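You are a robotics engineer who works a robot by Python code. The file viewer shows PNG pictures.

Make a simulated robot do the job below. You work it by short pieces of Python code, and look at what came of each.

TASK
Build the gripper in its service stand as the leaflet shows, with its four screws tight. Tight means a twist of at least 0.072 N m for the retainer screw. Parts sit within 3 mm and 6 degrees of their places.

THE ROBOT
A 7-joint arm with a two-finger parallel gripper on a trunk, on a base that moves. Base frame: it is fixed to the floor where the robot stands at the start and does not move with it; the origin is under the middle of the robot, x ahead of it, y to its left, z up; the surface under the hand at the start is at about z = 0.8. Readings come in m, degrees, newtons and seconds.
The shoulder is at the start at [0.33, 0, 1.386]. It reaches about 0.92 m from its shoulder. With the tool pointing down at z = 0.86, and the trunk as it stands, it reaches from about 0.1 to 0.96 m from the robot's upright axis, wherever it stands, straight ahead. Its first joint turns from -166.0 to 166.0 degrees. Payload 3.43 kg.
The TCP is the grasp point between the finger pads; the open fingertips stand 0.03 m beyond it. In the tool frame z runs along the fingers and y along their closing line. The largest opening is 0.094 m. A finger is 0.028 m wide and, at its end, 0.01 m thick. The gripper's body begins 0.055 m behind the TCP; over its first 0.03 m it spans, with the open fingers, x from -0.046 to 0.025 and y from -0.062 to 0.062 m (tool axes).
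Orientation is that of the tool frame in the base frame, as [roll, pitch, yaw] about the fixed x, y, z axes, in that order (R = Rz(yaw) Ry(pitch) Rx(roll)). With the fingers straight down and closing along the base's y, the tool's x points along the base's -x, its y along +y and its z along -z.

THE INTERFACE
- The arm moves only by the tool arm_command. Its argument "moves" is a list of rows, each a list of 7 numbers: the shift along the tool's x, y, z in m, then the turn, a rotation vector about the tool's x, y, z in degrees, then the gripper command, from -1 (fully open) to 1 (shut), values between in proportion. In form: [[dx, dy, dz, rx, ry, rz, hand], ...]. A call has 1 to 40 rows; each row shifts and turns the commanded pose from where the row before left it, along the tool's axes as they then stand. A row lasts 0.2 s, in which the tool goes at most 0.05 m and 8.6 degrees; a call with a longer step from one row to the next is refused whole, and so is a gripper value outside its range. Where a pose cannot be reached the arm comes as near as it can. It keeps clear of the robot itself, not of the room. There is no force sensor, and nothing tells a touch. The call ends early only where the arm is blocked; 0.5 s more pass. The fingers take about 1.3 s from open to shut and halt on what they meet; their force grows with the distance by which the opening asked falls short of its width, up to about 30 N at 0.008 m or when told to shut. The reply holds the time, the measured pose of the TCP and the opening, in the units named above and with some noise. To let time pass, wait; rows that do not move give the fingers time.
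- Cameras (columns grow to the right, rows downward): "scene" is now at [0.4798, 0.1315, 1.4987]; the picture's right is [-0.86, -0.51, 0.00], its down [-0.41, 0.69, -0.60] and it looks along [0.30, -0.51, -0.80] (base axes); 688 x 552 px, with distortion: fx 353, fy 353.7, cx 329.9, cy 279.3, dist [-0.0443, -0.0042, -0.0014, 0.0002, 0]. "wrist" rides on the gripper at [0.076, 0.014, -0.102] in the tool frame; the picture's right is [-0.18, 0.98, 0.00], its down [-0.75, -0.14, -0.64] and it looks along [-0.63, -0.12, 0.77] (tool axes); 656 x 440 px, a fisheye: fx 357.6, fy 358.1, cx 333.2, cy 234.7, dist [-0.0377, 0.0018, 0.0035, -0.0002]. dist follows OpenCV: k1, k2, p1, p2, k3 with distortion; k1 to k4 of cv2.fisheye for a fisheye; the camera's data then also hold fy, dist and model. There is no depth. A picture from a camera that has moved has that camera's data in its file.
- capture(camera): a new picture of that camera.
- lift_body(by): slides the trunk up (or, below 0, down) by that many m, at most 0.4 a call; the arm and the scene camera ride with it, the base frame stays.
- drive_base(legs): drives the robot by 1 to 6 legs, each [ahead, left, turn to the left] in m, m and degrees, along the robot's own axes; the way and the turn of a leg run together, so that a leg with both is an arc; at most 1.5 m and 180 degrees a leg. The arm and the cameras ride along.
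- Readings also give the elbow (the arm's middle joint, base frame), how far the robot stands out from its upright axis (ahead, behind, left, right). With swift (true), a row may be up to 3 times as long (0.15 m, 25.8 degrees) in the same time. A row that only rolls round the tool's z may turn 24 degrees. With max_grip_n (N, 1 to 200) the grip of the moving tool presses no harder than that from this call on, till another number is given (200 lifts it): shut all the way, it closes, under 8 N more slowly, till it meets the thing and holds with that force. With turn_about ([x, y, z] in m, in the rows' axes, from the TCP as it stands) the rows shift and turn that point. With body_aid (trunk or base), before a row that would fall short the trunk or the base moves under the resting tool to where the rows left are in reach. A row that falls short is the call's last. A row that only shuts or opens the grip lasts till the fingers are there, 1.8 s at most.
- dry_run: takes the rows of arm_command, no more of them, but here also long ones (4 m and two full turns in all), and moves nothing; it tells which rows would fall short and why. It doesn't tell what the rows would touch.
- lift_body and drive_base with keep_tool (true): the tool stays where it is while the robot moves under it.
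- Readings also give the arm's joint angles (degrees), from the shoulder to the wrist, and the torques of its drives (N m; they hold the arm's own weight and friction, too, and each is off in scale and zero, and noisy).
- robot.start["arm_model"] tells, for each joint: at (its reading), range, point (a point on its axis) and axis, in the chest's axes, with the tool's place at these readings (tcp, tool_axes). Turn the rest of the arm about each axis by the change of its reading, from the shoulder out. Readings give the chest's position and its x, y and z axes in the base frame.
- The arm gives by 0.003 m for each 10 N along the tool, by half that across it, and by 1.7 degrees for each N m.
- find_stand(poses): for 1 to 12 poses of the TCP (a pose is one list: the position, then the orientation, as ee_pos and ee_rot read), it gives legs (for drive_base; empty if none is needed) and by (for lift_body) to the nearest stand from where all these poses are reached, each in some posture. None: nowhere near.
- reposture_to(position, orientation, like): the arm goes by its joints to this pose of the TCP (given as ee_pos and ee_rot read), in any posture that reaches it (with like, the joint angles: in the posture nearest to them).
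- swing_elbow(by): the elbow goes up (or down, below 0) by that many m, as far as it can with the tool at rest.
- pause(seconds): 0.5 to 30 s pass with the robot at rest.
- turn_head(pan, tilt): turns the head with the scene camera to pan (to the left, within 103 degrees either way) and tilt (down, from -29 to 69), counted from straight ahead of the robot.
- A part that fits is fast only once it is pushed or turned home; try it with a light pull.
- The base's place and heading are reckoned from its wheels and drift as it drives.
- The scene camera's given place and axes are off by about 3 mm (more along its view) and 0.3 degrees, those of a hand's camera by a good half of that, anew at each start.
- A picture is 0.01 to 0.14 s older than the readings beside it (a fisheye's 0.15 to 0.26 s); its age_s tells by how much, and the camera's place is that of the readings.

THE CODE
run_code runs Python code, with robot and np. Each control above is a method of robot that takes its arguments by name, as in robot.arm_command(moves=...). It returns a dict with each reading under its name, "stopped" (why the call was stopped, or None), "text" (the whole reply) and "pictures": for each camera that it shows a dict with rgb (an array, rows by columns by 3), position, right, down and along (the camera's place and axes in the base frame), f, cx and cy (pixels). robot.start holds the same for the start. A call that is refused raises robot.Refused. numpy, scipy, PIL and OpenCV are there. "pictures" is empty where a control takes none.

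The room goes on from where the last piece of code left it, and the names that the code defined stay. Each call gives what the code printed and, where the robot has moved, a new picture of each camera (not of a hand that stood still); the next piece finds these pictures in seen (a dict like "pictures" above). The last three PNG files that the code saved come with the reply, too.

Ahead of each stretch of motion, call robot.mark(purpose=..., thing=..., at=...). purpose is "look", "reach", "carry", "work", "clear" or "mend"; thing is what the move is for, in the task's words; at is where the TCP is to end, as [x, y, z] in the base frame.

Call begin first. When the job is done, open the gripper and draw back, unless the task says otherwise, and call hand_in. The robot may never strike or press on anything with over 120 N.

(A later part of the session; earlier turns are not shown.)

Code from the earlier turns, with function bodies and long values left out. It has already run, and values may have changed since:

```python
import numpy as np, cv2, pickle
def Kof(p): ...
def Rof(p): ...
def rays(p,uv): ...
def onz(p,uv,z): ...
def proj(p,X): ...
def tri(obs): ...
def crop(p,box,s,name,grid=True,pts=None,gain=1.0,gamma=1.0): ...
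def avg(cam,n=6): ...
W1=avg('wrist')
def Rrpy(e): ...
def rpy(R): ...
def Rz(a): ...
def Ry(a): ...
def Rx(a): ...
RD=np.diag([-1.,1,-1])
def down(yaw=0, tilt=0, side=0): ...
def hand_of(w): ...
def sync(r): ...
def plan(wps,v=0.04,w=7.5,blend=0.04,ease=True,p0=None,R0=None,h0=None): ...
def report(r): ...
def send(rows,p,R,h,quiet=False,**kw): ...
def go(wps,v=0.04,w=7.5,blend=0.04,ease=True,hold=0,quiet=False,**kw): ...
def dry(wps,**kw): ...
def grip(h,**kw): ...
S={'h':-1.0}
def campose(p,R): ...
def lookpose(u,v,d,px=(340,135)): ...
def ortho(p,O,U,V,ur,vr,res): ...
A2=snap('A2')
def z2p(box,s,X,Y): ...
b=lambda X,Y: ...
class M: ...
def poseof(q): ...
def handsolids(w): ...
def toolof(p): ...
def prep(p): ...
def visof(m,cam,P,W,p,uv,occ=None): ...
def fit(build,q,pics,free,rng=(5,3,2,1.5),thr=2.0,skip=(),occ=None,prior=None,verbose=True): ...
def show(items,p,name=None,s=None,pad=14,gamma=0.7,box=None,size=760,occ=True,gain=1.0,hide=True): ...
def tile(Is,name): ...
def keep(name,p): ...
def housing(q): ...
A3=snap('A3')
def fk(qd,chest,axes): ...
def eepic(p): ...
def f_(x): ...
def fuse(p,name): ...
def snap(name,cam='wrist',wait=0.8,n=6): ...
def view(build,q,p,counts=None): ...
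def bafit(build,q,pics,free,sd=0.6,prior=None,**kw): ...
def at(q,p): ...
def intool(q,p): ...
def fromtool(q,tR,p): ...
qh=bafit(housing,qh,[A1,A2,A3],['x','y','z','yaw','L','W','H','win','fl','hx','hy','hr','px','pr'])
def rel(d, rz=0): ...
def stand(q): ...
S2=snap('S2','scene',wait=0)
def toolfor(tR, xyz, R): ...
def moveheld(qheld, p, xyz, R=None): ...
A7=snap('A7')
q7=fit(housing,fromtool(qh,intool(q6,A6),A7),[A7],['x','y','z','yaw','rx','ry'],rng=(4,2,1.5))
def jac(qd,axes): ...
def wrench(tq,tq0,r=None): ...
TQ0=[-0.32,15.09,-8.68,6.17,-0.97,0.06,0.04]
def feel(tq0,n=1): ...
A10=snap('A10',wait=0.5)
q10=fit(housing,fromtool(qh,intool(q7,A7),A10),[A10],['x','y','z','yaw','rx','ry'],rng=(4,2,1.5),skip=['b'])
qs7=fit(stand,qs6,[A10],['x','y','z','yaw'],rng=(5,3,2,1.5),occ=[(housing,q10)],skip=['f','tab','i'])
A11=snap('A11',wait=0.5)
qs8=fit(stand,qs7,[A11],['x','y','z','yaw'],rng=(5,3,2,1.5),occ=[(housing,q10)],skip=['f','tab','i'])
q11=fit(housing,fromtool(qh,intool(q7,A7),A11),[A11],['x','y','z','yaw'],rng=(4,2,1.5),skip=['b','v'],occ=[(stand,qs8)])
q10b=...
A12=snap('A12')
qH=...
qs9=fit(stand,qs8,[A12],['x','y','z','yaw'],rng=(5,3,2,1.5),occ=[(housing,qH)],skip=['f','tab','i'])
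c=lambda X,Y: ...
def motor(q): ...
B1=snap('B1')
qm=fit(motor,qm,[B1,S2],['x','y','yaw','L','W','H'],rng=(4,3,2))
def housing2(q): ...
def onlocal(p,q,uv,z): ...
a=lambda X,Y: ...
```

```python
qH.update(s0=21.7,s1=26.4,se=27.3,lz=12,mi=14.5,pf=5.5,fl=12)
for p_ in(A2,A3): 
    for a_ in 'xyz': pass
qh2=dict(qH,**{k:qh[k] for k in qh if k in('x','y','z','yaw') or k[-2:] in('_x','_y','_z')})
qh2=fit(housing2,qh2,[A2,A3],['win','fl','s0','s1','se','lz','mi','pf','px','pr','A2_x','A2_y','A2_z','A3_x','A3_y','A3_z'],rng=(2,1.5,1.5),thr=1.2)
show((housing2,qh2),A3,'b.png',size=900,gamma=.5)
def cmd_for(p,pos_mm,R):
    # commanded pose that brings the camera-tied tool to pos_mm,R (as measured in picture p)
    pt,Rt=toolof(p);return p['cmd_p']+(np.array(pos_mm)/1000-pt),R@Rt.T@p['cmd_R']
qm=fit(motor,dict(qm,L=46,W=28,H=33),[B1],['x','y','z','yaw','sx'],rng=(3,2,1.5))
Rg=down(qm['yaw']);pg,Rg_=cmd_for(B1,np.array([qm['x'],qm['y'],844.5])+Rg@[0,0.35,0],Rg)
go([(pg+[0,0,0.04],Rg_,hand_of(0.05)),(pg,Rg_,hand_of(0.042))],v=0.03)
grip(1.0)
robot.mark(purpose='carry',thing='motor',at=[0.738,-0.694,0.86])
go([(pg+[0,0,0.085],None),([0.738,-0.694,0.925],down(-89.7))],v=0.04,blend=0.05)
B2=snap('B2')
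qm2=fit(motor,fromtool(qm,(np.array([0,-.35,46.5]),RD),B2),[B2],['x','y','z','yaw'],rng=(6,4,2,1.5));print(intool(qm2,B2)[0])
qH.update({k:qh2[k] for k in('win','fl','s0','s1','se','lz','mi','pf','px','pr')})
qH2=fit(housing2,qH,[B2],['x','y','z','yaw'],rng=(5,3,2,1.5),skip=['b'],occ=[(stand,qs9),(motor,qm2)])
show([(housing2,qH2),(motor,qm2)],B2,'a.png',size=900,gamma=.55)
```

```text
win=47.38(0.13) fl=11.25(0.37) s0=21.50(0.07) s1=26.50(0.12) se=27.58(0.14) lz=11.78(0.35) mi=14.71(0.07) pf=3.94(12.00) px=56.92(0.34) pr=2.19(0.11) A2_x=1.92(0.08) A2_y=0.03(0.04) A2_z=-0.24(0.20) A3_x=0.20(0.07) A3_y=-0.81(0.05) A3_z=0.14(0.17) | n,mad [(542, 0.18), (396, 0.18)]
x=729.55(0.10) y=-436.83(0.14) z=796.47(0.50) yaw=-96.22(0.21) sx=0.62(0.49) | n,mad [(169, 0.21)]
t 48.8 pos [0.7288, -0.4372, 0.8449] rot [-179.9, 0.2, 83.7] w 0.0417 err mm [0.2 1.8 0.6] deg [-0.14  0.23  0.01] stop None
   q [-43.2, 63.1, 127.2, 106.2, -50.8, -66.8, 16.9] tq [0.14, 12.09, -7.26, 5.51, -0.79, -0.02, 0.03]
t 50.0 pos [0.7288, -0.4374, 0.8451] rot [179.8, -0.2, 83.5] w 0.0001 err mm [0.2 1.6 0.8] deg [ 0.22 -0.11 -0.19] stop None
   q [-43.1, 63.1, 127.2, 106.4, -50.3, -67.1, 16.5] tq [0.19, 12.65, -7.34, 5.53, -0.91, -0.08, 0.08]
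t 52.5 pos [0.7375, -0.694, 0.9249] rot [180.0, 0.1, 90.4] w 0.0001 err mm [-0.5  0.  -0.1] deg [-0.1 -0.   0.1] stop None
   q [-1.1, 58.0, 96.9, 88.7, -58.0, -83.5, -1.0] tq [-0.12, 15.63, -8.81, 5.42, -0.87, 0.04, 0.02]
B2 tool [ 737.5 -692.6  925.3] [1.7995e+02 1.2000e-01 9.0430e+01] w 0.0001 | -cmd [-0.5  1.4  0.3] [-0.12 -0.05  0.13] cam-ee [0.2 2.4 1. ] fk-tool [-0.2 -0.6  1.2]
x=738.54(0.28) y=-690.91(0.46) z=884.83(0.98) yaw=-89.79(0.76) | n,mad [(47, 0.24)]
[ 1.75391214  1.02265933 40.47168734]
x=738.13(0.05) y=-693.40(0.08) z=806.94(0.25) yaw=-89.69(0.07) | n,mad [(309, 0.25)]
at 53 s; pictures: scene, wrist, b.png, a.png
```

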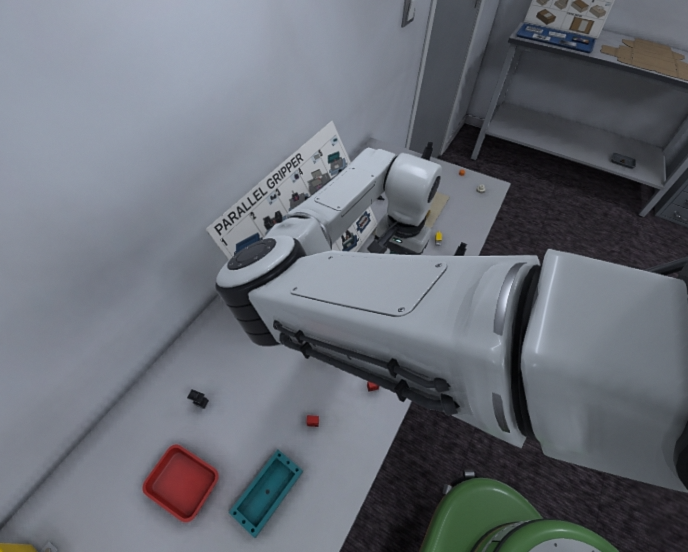

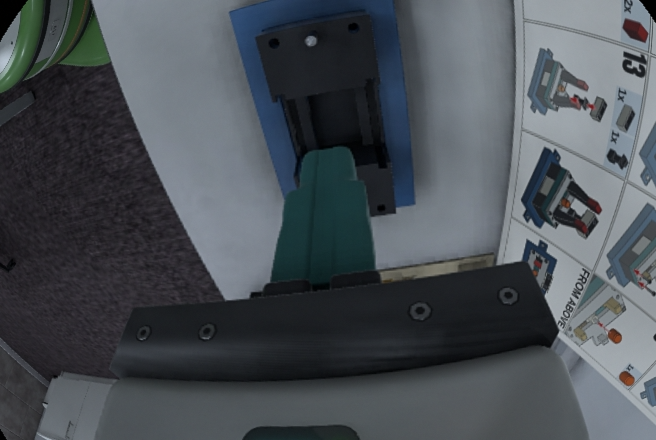

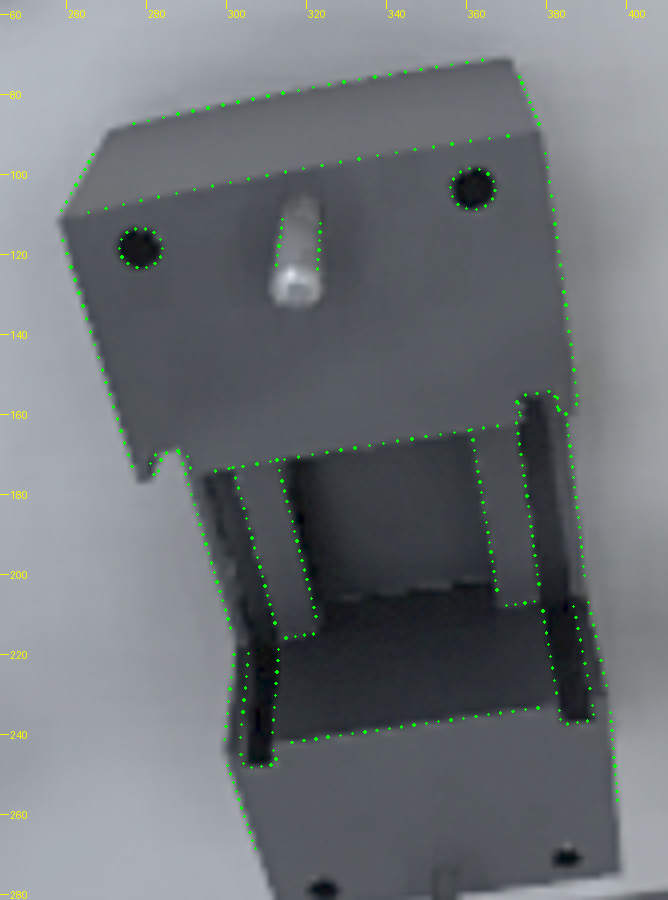

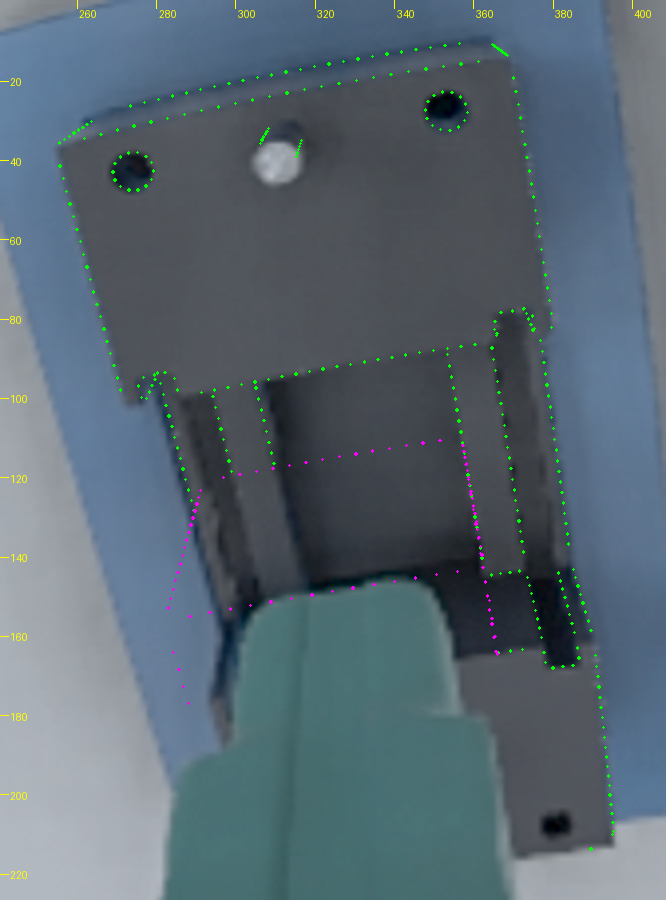

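```python
robot.mark(purpose='mend',thing='motor',at=[0.733,-0.44,0.95])
go([([0.733,-0.445,0.95],down(-97),hand_of(0.06))],v=0.045)
B3=snap('B3');S3=snap('S3','scene',wait=0)
```

```text
t 55.0 pos [0.7357, -0.4461, 0.9504] rot [180.0, 0.1, 83.3] w 0.0602 err mm [ 2.7 -1.1  0.4] deg [-0.1   0.01  0.3 ] stop None
   q [-43.5, 70.4, 117.7, 119.1, -58.7, -77.2, 13.6] tq [0.57, 13.25, -8.29, 4.8, -1.07, -0.14, 0.1]
B3 tool [ 735.1 -446.   950.6] [-1.7998e+02 -5.0000e-02  8.3320e+01] w 0.0602 | -cmd [ 2.1 -1.   0.6] [0.05 0.01 0.32] cam-ee [-1.4  1.   0.6] fk-tool [-1.4 -0.2  0.6]
at 56 s; pictures: scene, wrist
```

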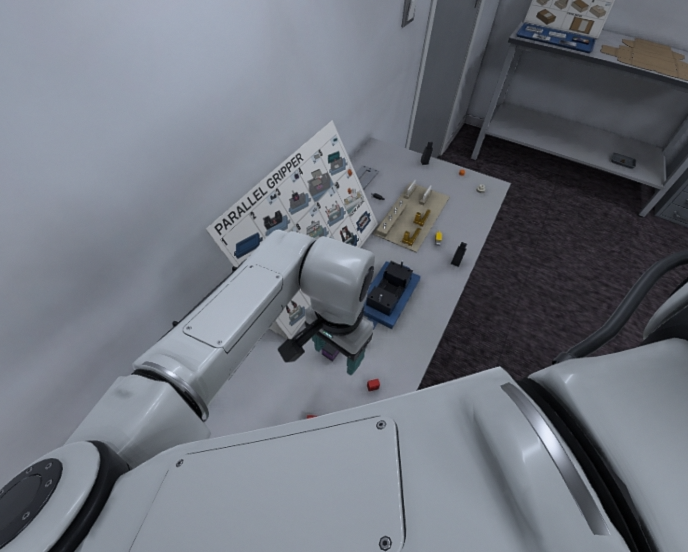

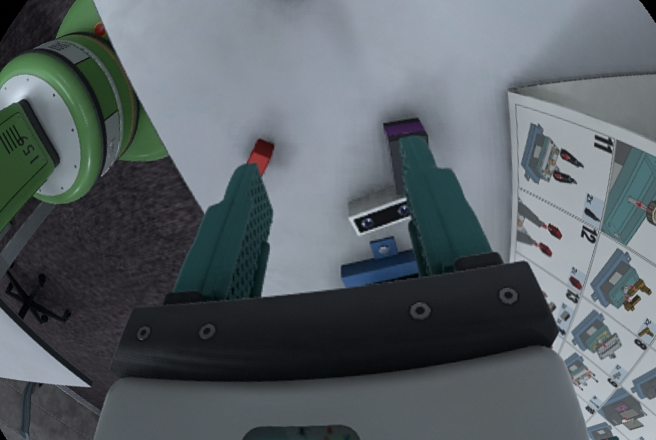

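```python
tile([crop(B3,(330,100,450,260),5,None,gamma=.7),crop(S3,(300,320,380,400),8,None,gamma=.7)],'a.png')
print(onz(B3,(384,124),0.798),onz(B3,(418,119),0.798))
print(onz(B1,(353,247),0.82),onz(B3,(356,236),0.82),onz(B1,(255,153),0.815),onz(B3,(262,152),0.815))
crop(B2,(260,130,400,310),5,'b.png',gamma=.7)
print(onz(B1,(314,120),0.862),onz(S2,(336,373.5),0.862))
```

```text
[ 0.76516451 -0.48110174  0.798     ] [ 0.79188125 -0.48365258  0.798     ]
[ 0.71679083 -0.56023119  0.82      ] [ 0.71897892 -0.56436708  0.82      ] [ 0.67592518 -0.46379578  0.815     ] [ 0.67264434 -0.46844932  0.815     ]
[ 0.72957    -0.43737591  0.862     ] [ 0.73156187 -0.43341826  0.862     ]
at 56 s; pictures: a.png, b.png
```

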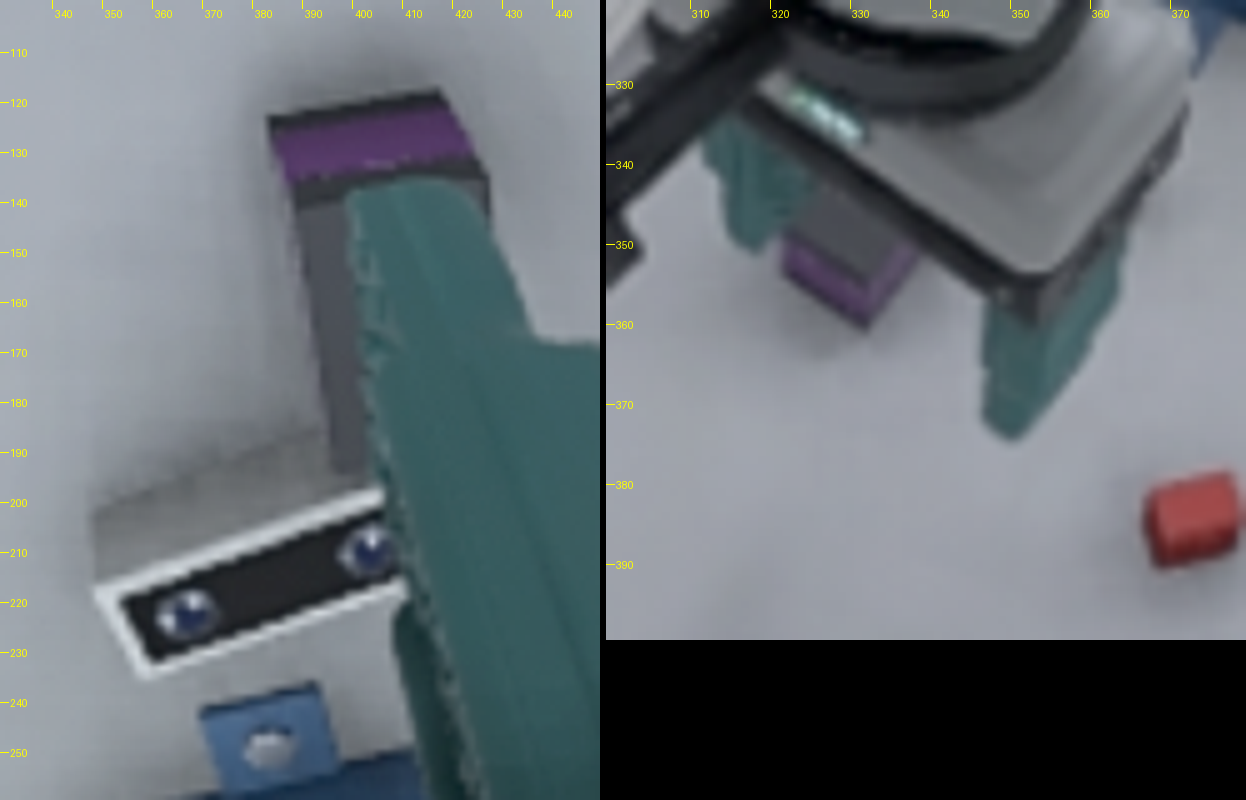

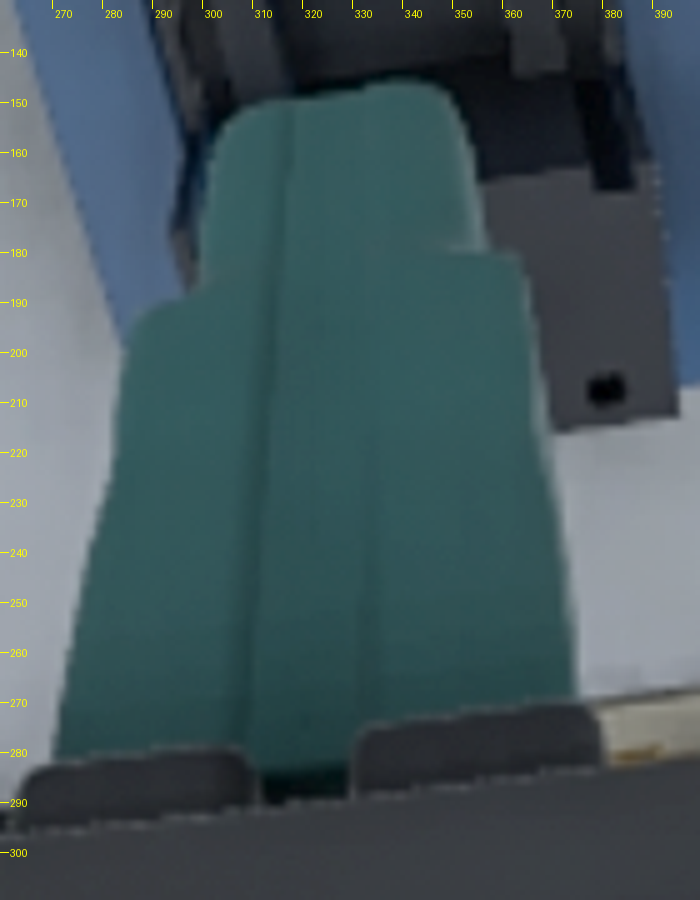

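```python
robot.mark(purpose='mend',thing='motor',at=[0.776,-0.505,0.844])
go([([0.777,-0.507,0.90],down(-95.5),hand_of(0.05))],v=0.04)
B4=snap('B4')
qm=fit(motor,dict(qm,x=776,y=-505,z=797.5,yaw=-95.5,sx=0),[B4],['x','y','yaw'],rng=(10,6,4))
qm=fit(motor,qm,[B4],['x','y','z','yaw'],rng=(3,2,1.5))
show((motor,qm),B4,'a.png',size=600,gamma=.6);print(intool(qm,B4)[0])
```

```text
t 57.5 pos [0.7782, -0.5087, 0.8988] rot [180.0, -0.1, 84.5] w 0.0544 err mm [ 1.2 -1.7 -1.2] deg [ 0.1  -0.01  0.  ] stop None
   q [-32.1, 63.4, 113.8, 102.4, -57.7, -75.2, 16.2] tq [-0.24, 13.5, -8.43, 5.01, -0.89, 0.05, 0.07]
B4 tool [ 778.2 -507.8  898.4] [ 1.7995e+02 -1.6000e-01  8.4480e+01] w 0.0495 | -cmd [ 1.2 -0.8 -1.6] [ 0.15 -0.07 -0.02] cam-ee [-0.4  1.8 -0.2] fk-tool [-1.7 -0.7  1.2]
x=776.75(0.04) y=-503.12(0.06) yaw=-94.54(0.14) | n,mad [(175, 0.34)]
x=776.69(0.08) y=-503.43(0.16) z=796.57(0.43) yaw=-94.54(0.19) | n,mad [(170, 0.21)]
[  3.94723639  -2.00449645 101.83744899]
at 58 s; pictures: scene, wrist, a.png
```

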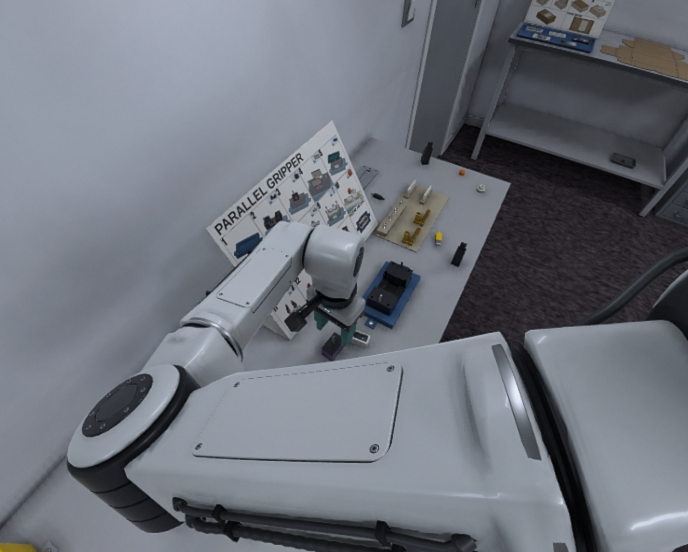

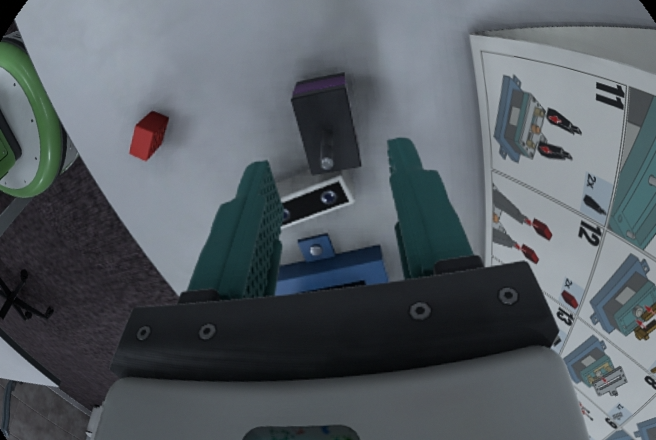

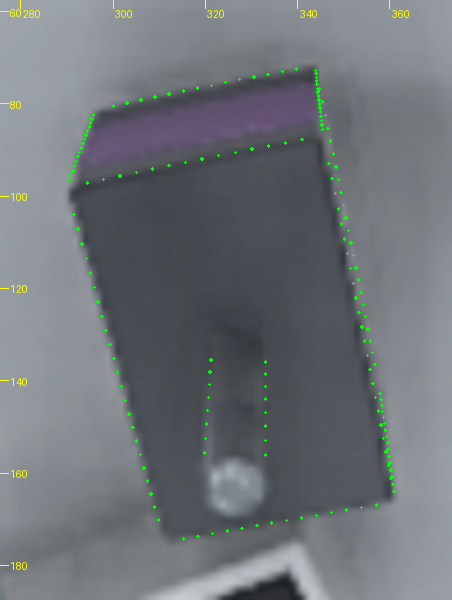

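```python
Rg=down(qm['yaw']);pg,Rg_=cmd_for(B4,np.array([qm['x'],qm['y'],qm['z']+46])+Rg@[0,0.35,0],Rg)
robot.mark(purpose='reach',thing='motor',at=pg.tolist())
go([(pg+[0,0,0.025],Rg_),(pg,Rg_,hand_of(0.042))],v=0.025)
r=grip(1.0)
B5=snap('B5',wait=0.5)
if abs(r['width']-0.0275)<0.003:
    qm2=fit(motor,fromtool(qm,(np.array([0,-.35,46]),RD),B5),[B5],['x','y','z','yaw'],rng=(6,4,2,1.5));print(intool(qm2,B5)[0])
    robot.mark(purpose='carry',thing='motor',at=[0.738,-0.694,0.86])
    go([(pg+[0,0,0.085],None),([0.738,-0.694,0.925],down(-89.7))],v=0.04,blend=0.04)
    B6=snap('B6')
    qm2=fit(motor,fromtool(qm,intool(qm2,B5),B6),[B6],['x','y','z','yaw'],rng=(4,2,1.5));print(intool(qm2,B6)[0])
    qH2=fit(housing2,qH,[B6],['x','y','z','yaw'],rng=(5,3,2,1.5),skip=['b'],occ=[(stand,qs9),(motor,qm2)])
    show([(housing2,qH2),(motor,qm2)],B6,'a.png',size=1000,gamma=.55)
```

```text
t 59.8 pos [0.7781, -0.5024, 0.845] rot [-179.9, -0.1, 85.8] w 0.0414 err mm [2.2 0.2 0.8] deg [0.26 0.03 0.32] stop None
   q [-32.2, 59.1, 117.2, 95.2, -54.3, -70.0, 18.1] tq [0.21, 13.08, -8.25, 5.07, -0.85, 0.03, 0.12]
t 60.8 pos [0.7783, -0.5042, 0.8449] rot [-179.9, -0.1, 85.8] w 0.0272 err mm [ 2.4 -1.6  0.7] deg [0.26 0.03 0.32] stop None
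   q [-32.2, 59.0, 117.2, 95.0, -54.3, -69.9, 18.2] tq [0.21, 13.72, -7.88, 5.35, -0.89, -0.07, 0.06]
B5 tool [ 777.4 -502.1  844.6] [-1.7991e+02 -1.2000e-01  8.5720e+01] w 0.0272 | -cmd [1.5 0.5 0.4] [0.28 0.01 0.23] cam-ee [-1.9  4.  -0.7] fk-tool [-0.1 -1.7 -0.8]
x=776.77(0.12) y=-503.70(0.20) z=797.42(0.36) yaw=-94.48(0.36) | n,mad [(96, 0.31)]
[-1.73803683 -0.40610542 47.14095979]
t 63.6 pos [0.7374, -0.6939, 0.9268] rot [179.9, 0.0, 90.2] w 0.0272 err mm [-0.6  0.1  1.8] deg [ 0.  -0.1 -0.1] stop None
   q [-1.1, 58.7, 97.6, 88.9, -58.5, -82.8, -1.3] tq [-0.38, 15.57, -9.25, 4.92, -0.92, 0.01, 0.12]
B6 tool [ 737.9 -692.6  926.4] [1.7989e+02 6.0000e-02 9.0210e+01] w 0.0272 | -cmd [-0.1  1.4  1.4] [-0.06 -0.11 -0.09] cam-ee [0.6 2.  0. ] fk-tool [ 0.  -0.7 -1. ]
x=737.74(0.12) y=-694.13(0.25) z=879.56(0.42) yaw=-90.49(0.36) | n,mad [(89, 0.28)]
[-1.50149618 -0.25056006 46.85011748]
x=738.27(0.09) y=-693.40(0.08) z=807.93(0.33) yaw=-89.54(0.12) | n,mad [(249, 0.27)]
at 64 s; pictures: scene, wrist, a.png
```

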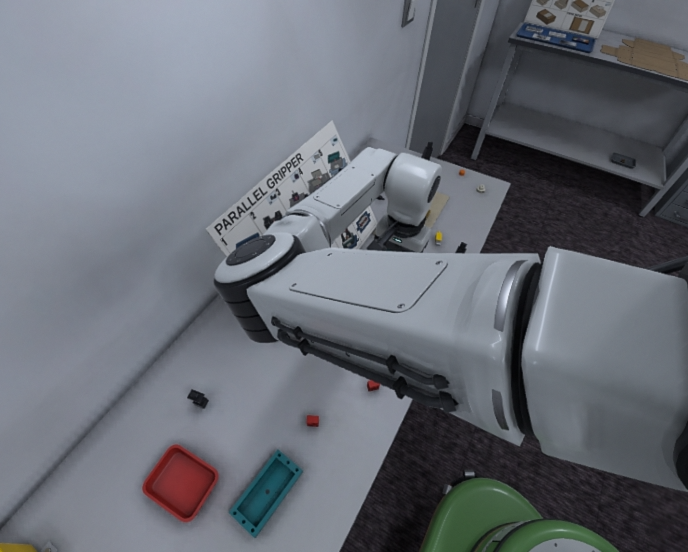

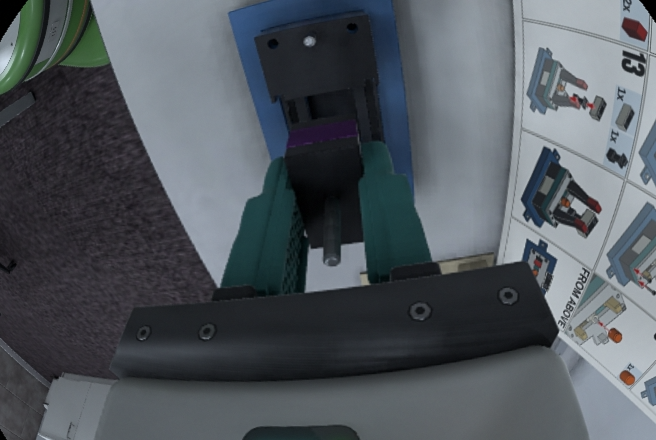

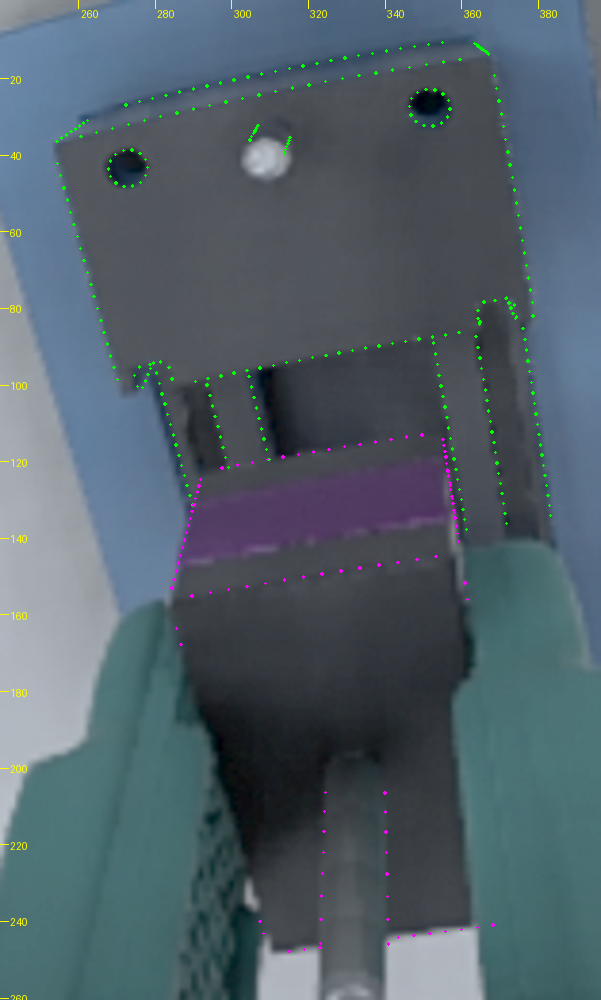

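```python
qm2=fit(motor,dict(qm2,yaw=rpy(toolof(B6)[1])[2]-180+0.1),[B6],['x','y','z','L','H'],rng=(2,1.5,1.5),prior={'z':(879.3,0.7)})
MIN=intool(qm2,B6);print(MIN[0]);qm.update(L=qm2['L'],H=qm2['H'])
pt,Rt=moveheld(qm2,B6,[qH2['x'],qH2['y'],qH2['z']+38+4],Rz(-89.68))
go([(pt,Rt)],v=0.02)
B7=snap('B7');TQ0=S['last']['joint torques']
qm3=fromtool(qm,MIN,B7)
qH3=fit(housing2,qH2,[B7],['x','y','z','yaw'],rng=(4,3,2,1.5),skip=['b'],occ=[(stand,qs9),(motor,qm3)])
print({k:round(qm3[k]-qH3[k],2) for k in('x','y','z','yaw')})
show([(housing2,qH3),(motor,qm3)],B7,'a.png',size=1000,gamma=.55)
```

```text
x=738.01(0.09) y=-693.21(0.40) z=881.66(0.86) L=45.52(0.35) H=32.20(0.54) | n,mad [(91, 0.24)]
[-5.85081743e-01  2.10048577e-02  4.47522612e+01]
t 65.2 pos [0.7398, -0.6943, 0.8941] rot [179.9, -0.1, 90.2] w 0.0272 err mm [ 1.5 -0.1  0.8] deg [ 0.04 -0.21 -0.11] stop None
   q [-0.6, 56.2, 98.7, 84.8, -56.4, -79.9, 0.8] tq [-0.49, 15.71, -9.04, 6.01, -0.94, 0.01, 0.04]
B7 tool [ 738.7 -693.6  894.4] [1.7988e+02 2.0000e-02 9.0190e+01] w 0.0272 | -cmd [0.4 0.7 1.1] [-0.07 -0.23 -0.12] cam-ee [-1.4  1.5  0.4] fk-tool [ 0.4 -0.1 -0.6]
x=738.20(0.06) y=-694.05(0.06) z=807.95(0.16) yaw=-89.72(0.08) | n,mad [(235, 0.27)]
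{'x': np.float64(0.62), 'y': np.float64(-0.1), 'z': np.float64(41.7), 'yaw': np.float64(0.01)}
at 66 s; pictures: scene, wrist, a.png
```

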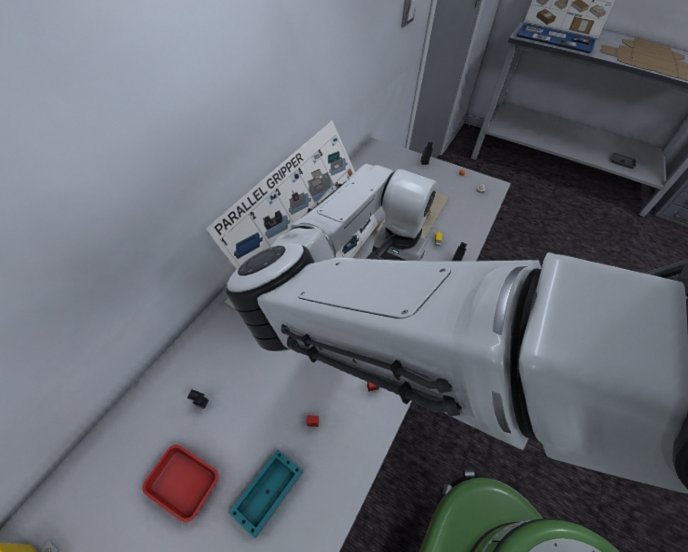

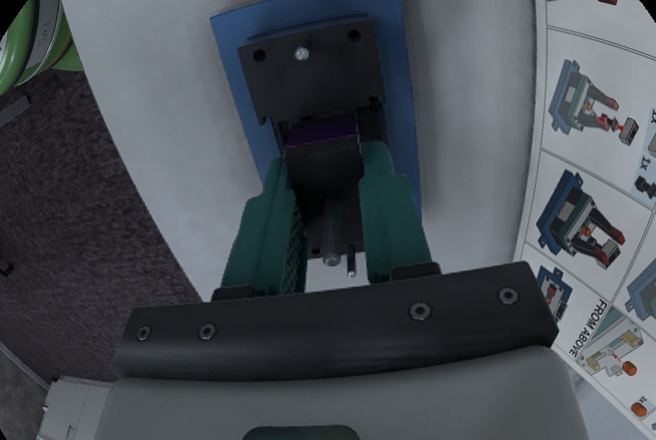

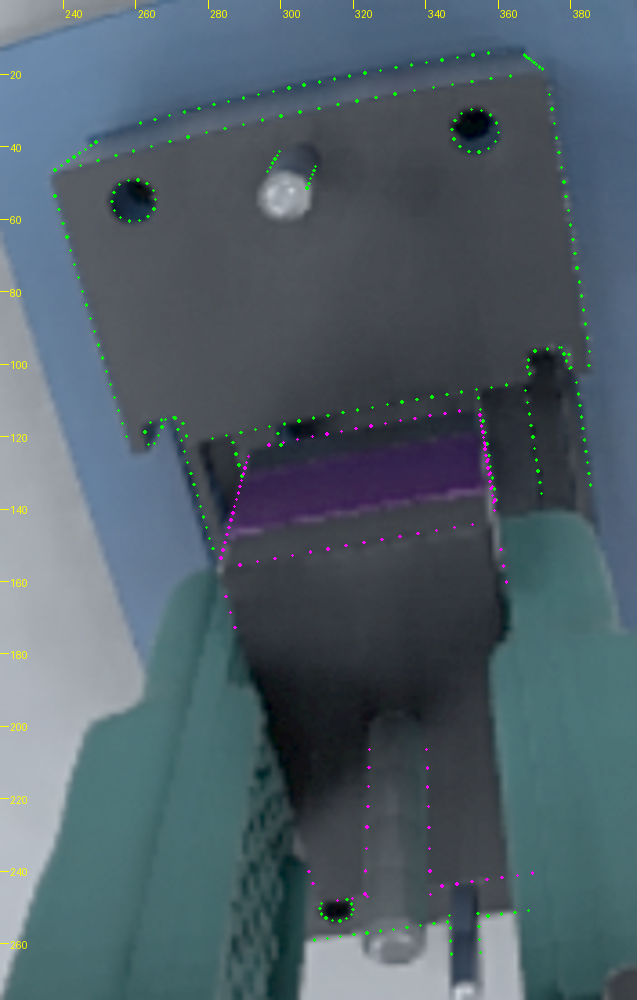

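```python
def step(d,v=0.006,hold=1,dR=None):
    r=go([(S['p']+np.array(d,float)/1000,None if dR is None else dR@S['R'])],v=v,hold=hold,quiet=True)
    F=wrench(r['joint torques'],TQ0);e=(np.array(r['ee_pos'])-S['p'])*1000
    print('cmd',(S['p']*1000).round(1),'ee-cmd',e.round(1),'w',r['width'],'F',F[:3].round(1),'M',F[3:].round(2));return F,e
F,e=step([-0.35,0.5,-6],v=0.004)
if F[2]<5 and e[2]<3:
    F,e=step([0,0,-25.5],v=0.008)
    if F[2]<6 and e[2]<3.5: F,e=step([0,0,-8],v=0.004)
B8=snap('B8',wait=0.5)
qm4=fromtool(qm,MIN,B8)
qH4=fit(housing2,qH3,[B8],['x','y','z','yaw'],rng=(4,3,2,1.5),skip=['b','in'],occ=[(stand,qs9),(motor,qm4)])
print({k:round(qm4[k]-qH4[k],2) for k in('x','y','z','yaw')})
show([(housing2,qH4),(motor,qm4)],B8,'a.png',size=900,gamma=.55)
```

```text
cmd [ 738.  -693.7  887.3] ee-cmd [ 2.9 -1.2 -0.4] w 0.0272 F [0.2 0.2 1.2] M [ 0.02  0.07 -0.  ]
cmd [ 738.  -693.7  861.8] ee-cmd [ 0.2 -2.4  0.6] w 0.0272 F [ 0.9 -1.4  1.2] M [ 0.34  0.23 -0.05]
cmd [ 738.  -693.7  853.8] ee-cmd [1.5 0.2 4.7] w 0.0272 F [-2.8  4.2 12.6] M [-0.72 -0.46  0.01]
B8 tool [ 739.5 -693.2  858.2] [-1.7997e+02 -1.4000e-01  9.0240e+01] w 0.0272 | -cmd [1.5 0.6 4.4] [ 0.09 -0.08 -0.07] cam-ee [ 0.   0.7 -0.6] fk-tool [ 1.5 -1.6 -0.9]
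x=738.63(0.08) y=-693.84(0.05) z=807.65(0.13) yaw=-89.90(0.11) | n,mad [(177, 0.22)]
{'x': np.float64(0.88), 'y': np.float64(0.21), 'z': np.float64(5.78), 'yaw': np.float64(0.24)}
at 69 s; pictures: scene, wrist, a.png
```

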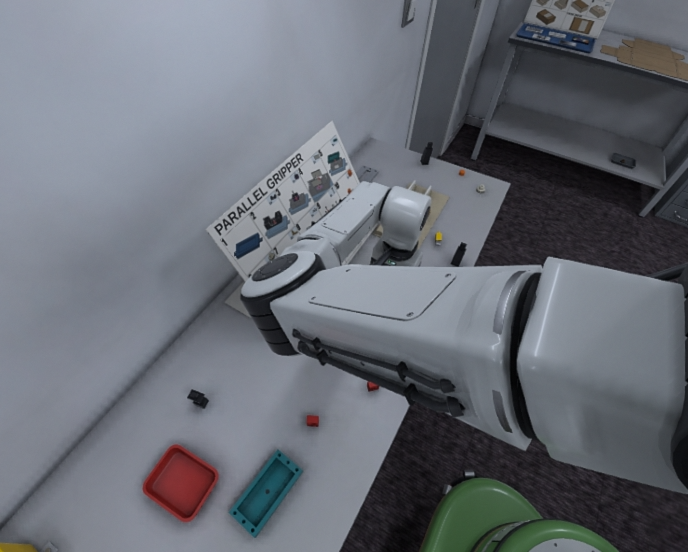

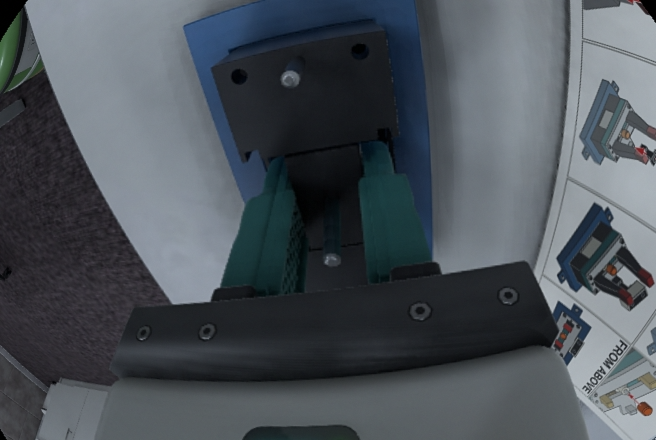

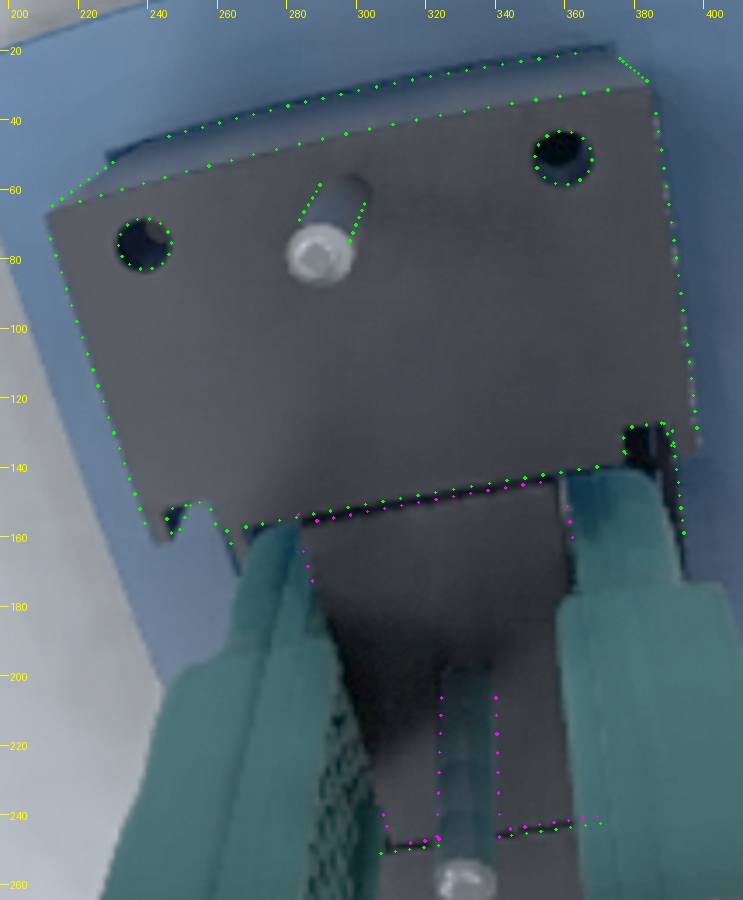

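```python
robot.mark(purpose='work',thing='motor',at=[0.739,-0.693,0.858])
F,e=step([0,0,-5],v=0.005)
robot.mark(purpose='clear',thing='motor',at=[0.738,-0.694,0.95])
go([(S['p']+[0,0,0.009],None)],v=0.01,quiet=True)
grip(hand_of(0.042))
go([(S['p']+[0,0,0.05],None),([0.738,-0.70,0.96],None)],v=0.035)
B9=snap('B9')
qH5=fit(housing2,qH4,[B9],['x','y','z','yaw'],rng=(4,3,2,1.5),skip=['b','in'],occ=[(stand,qs9),(motor,dict(qm,x=738.4,y=-694,z=813.5,yaw=-89.7))])
qm5=fit(motor,dict(qm,x=qH5['x'],y=qH5['y'],z=qH5['z']+5.5,yaw=qH5['yaw']),[B9],['x','y','yaw'],rng=(2,1.5),occ=[(housing2,qH5)])
show([(housing2,qH5),(motor,qm5)],B9,'a.png',size=800,gamma=.55)
robot.mark(purpose='look',thing='tool for the screws',at=S['p'].tolist())
r=robot.turn_head(pan=62,tilt=45);S4=snap('S4','scene',wait=0.5)
crop(S4,(0,0,688,552),2,'b.png',gamma=.8)
```

```text
cmd [ 738.  -693.7  848.8] ee-cmd [1.6 0.2 9.7] w 0.0272 F [-0.3 -0.3 23. ] M [ 0.31  0.22 -0.04]
t 71.3 pos [0.7399, -0.6934, 0.8585] rot [179.9, -0.1, 90.3] w 0.0424 err mm [1.9 0.3 0.7] deg [ 0.04 -0.21 -0.01] stop None
   q [0.6, 53.7, 99.7, 79.5, -54.9, -76.1, 2.9] tq [-0.03, 16.01, -8.25, 5.75, -0.93, -0.05, 0.1]
t 72.5 pos [0.7392, -0.6984, 0.9617] rot [179.9, -0.1, 90.3] w 0.0424 err mm [1.2 1.6 1.7] deg [ 0.04 -0.21 -0.01] stop None
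   q [-0.6, 60.8, 94.9, 91.5, -60.6, -86.6, -2.5] tq [0.36, 16.07, -9.76, 4.75, -1.08, -0.06, 0.12]
B9 tool [ 738.6 -698.1  960.2] [-1.7994e+02 -1.3000e-01  9.0250e+01] w 0.0424 | -cmd [0.6 1.9 0.2] [ 0.07 -0.05 -0.07] cam-ee [-1.2  0.9 -2. ] fk-tool [ 1.7 -0.6 -0.2]
x=737.76(0.05) y=-694.81(0.08) z=807.28(0.21) yaw=-89.76(0.06) | n,mad [(359, 0.23)]
x=738.59(0.08) y=-694.61(0.17) yaw=-90.33(0.35) | n,mad [(126, 0.39)]
at 76 s; pictures: scene, wrist, a.png, b.png
```

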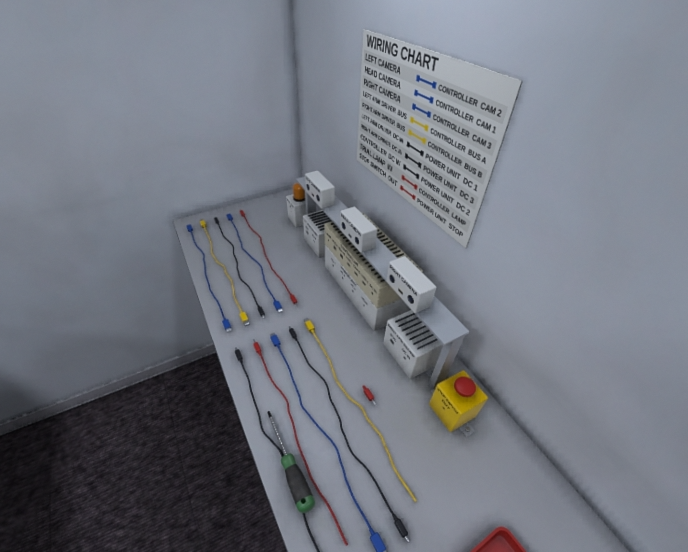

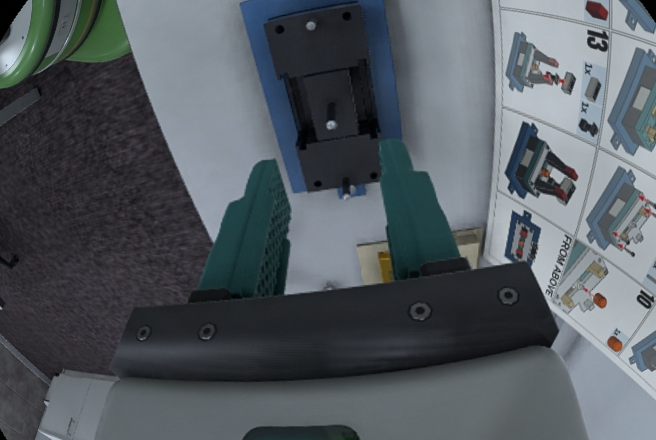

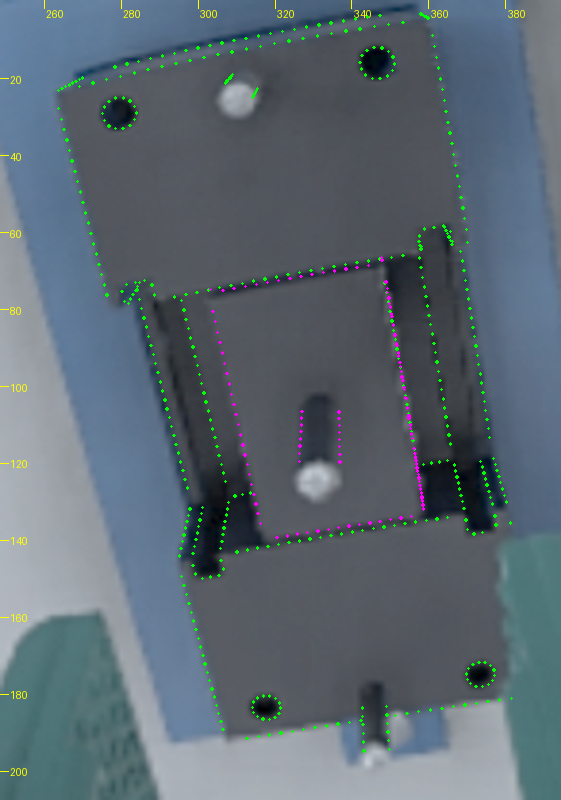

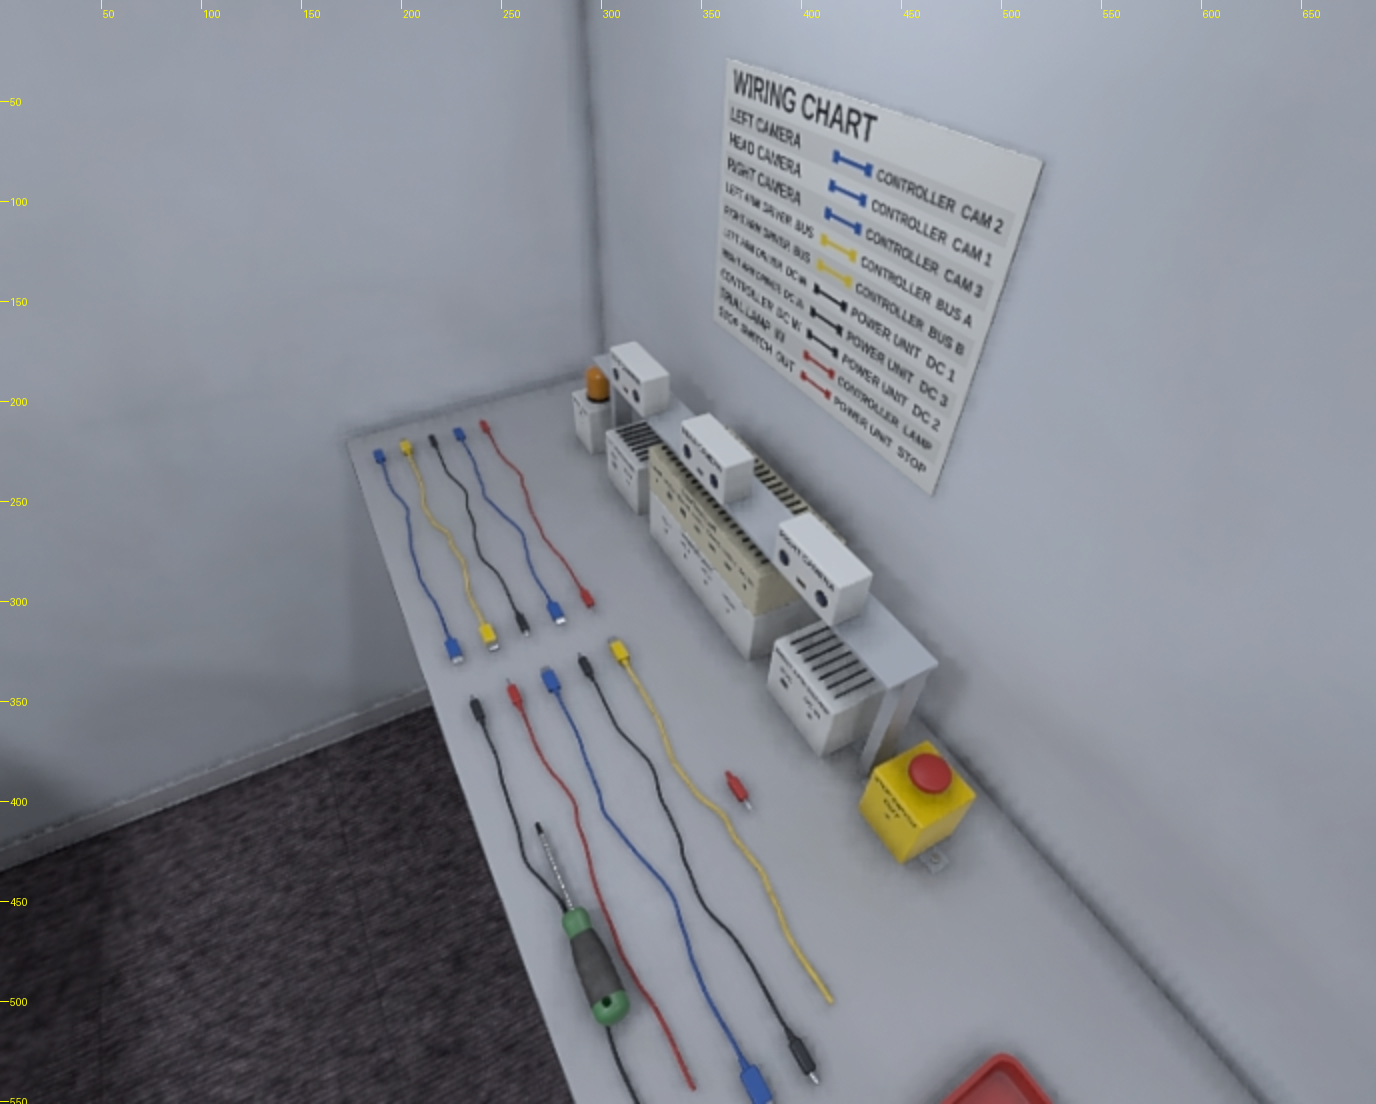

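```python
robot.mark(purpose='reach',thing='side cover',at=[0.77,-1.06,0.96])
robot.turn_head(pan=-40,tilt=58)
r=robot.drive_base(legs=[[0.02,-0.375,0]]);print(r['text'])
r=robot.pause(seconds=0.8);sync(r)
C1=snap('C1',wait=0);S5=snap('S5','scene',wait=0)
crop(C1,(150,0,656,300),3,'a.png',gamma=.8)
```

```text
time: 81.0
ee_pos: [0.7647, -1.0736, 0.9592]
ee_rot: [-180.0, -0.1, 90.4]
width: 0.0424
joint angles: [-0.6, 60.7, 94.9, 91.4, -60.6, -86.6, -2.4]
joint torques: [-0.1, 15.99, -9.52, 5.5, -0.92, 0.05, 0.1]
elbow: [0.8088, -0.7488, 1.2031]
trunk travel left (down, up): [-0.583, 0.027]
robot x, y, heading: [0.159, -0.7233, 0.9]
stands out: [0.745, 0.45, 0.322, 0.405]
chest position: [0.4871, -0.7191, 1.388]
chest axes: [[0.9999, 0.0173, -0.0003], [-0.0173, 0.9999, -0.0002], [0.0003, 0.0002, 1.0]]
head pan, tilt: [-40.0, 58.0]
C1 tool [  764.  -1072.4   959.3] [-1.7994e+02 -1.2000e-01  9.0310e+01] w 0.0424 | -cmd [-0.4  1.1  0.1] [ 0.02 -0.04  0.01] cam-ee [-0.8  2.3  0.1] fk-tool [ 1.8 -0.9  0.7]
at 82 s; pictures: scene, wrist, a.png
```

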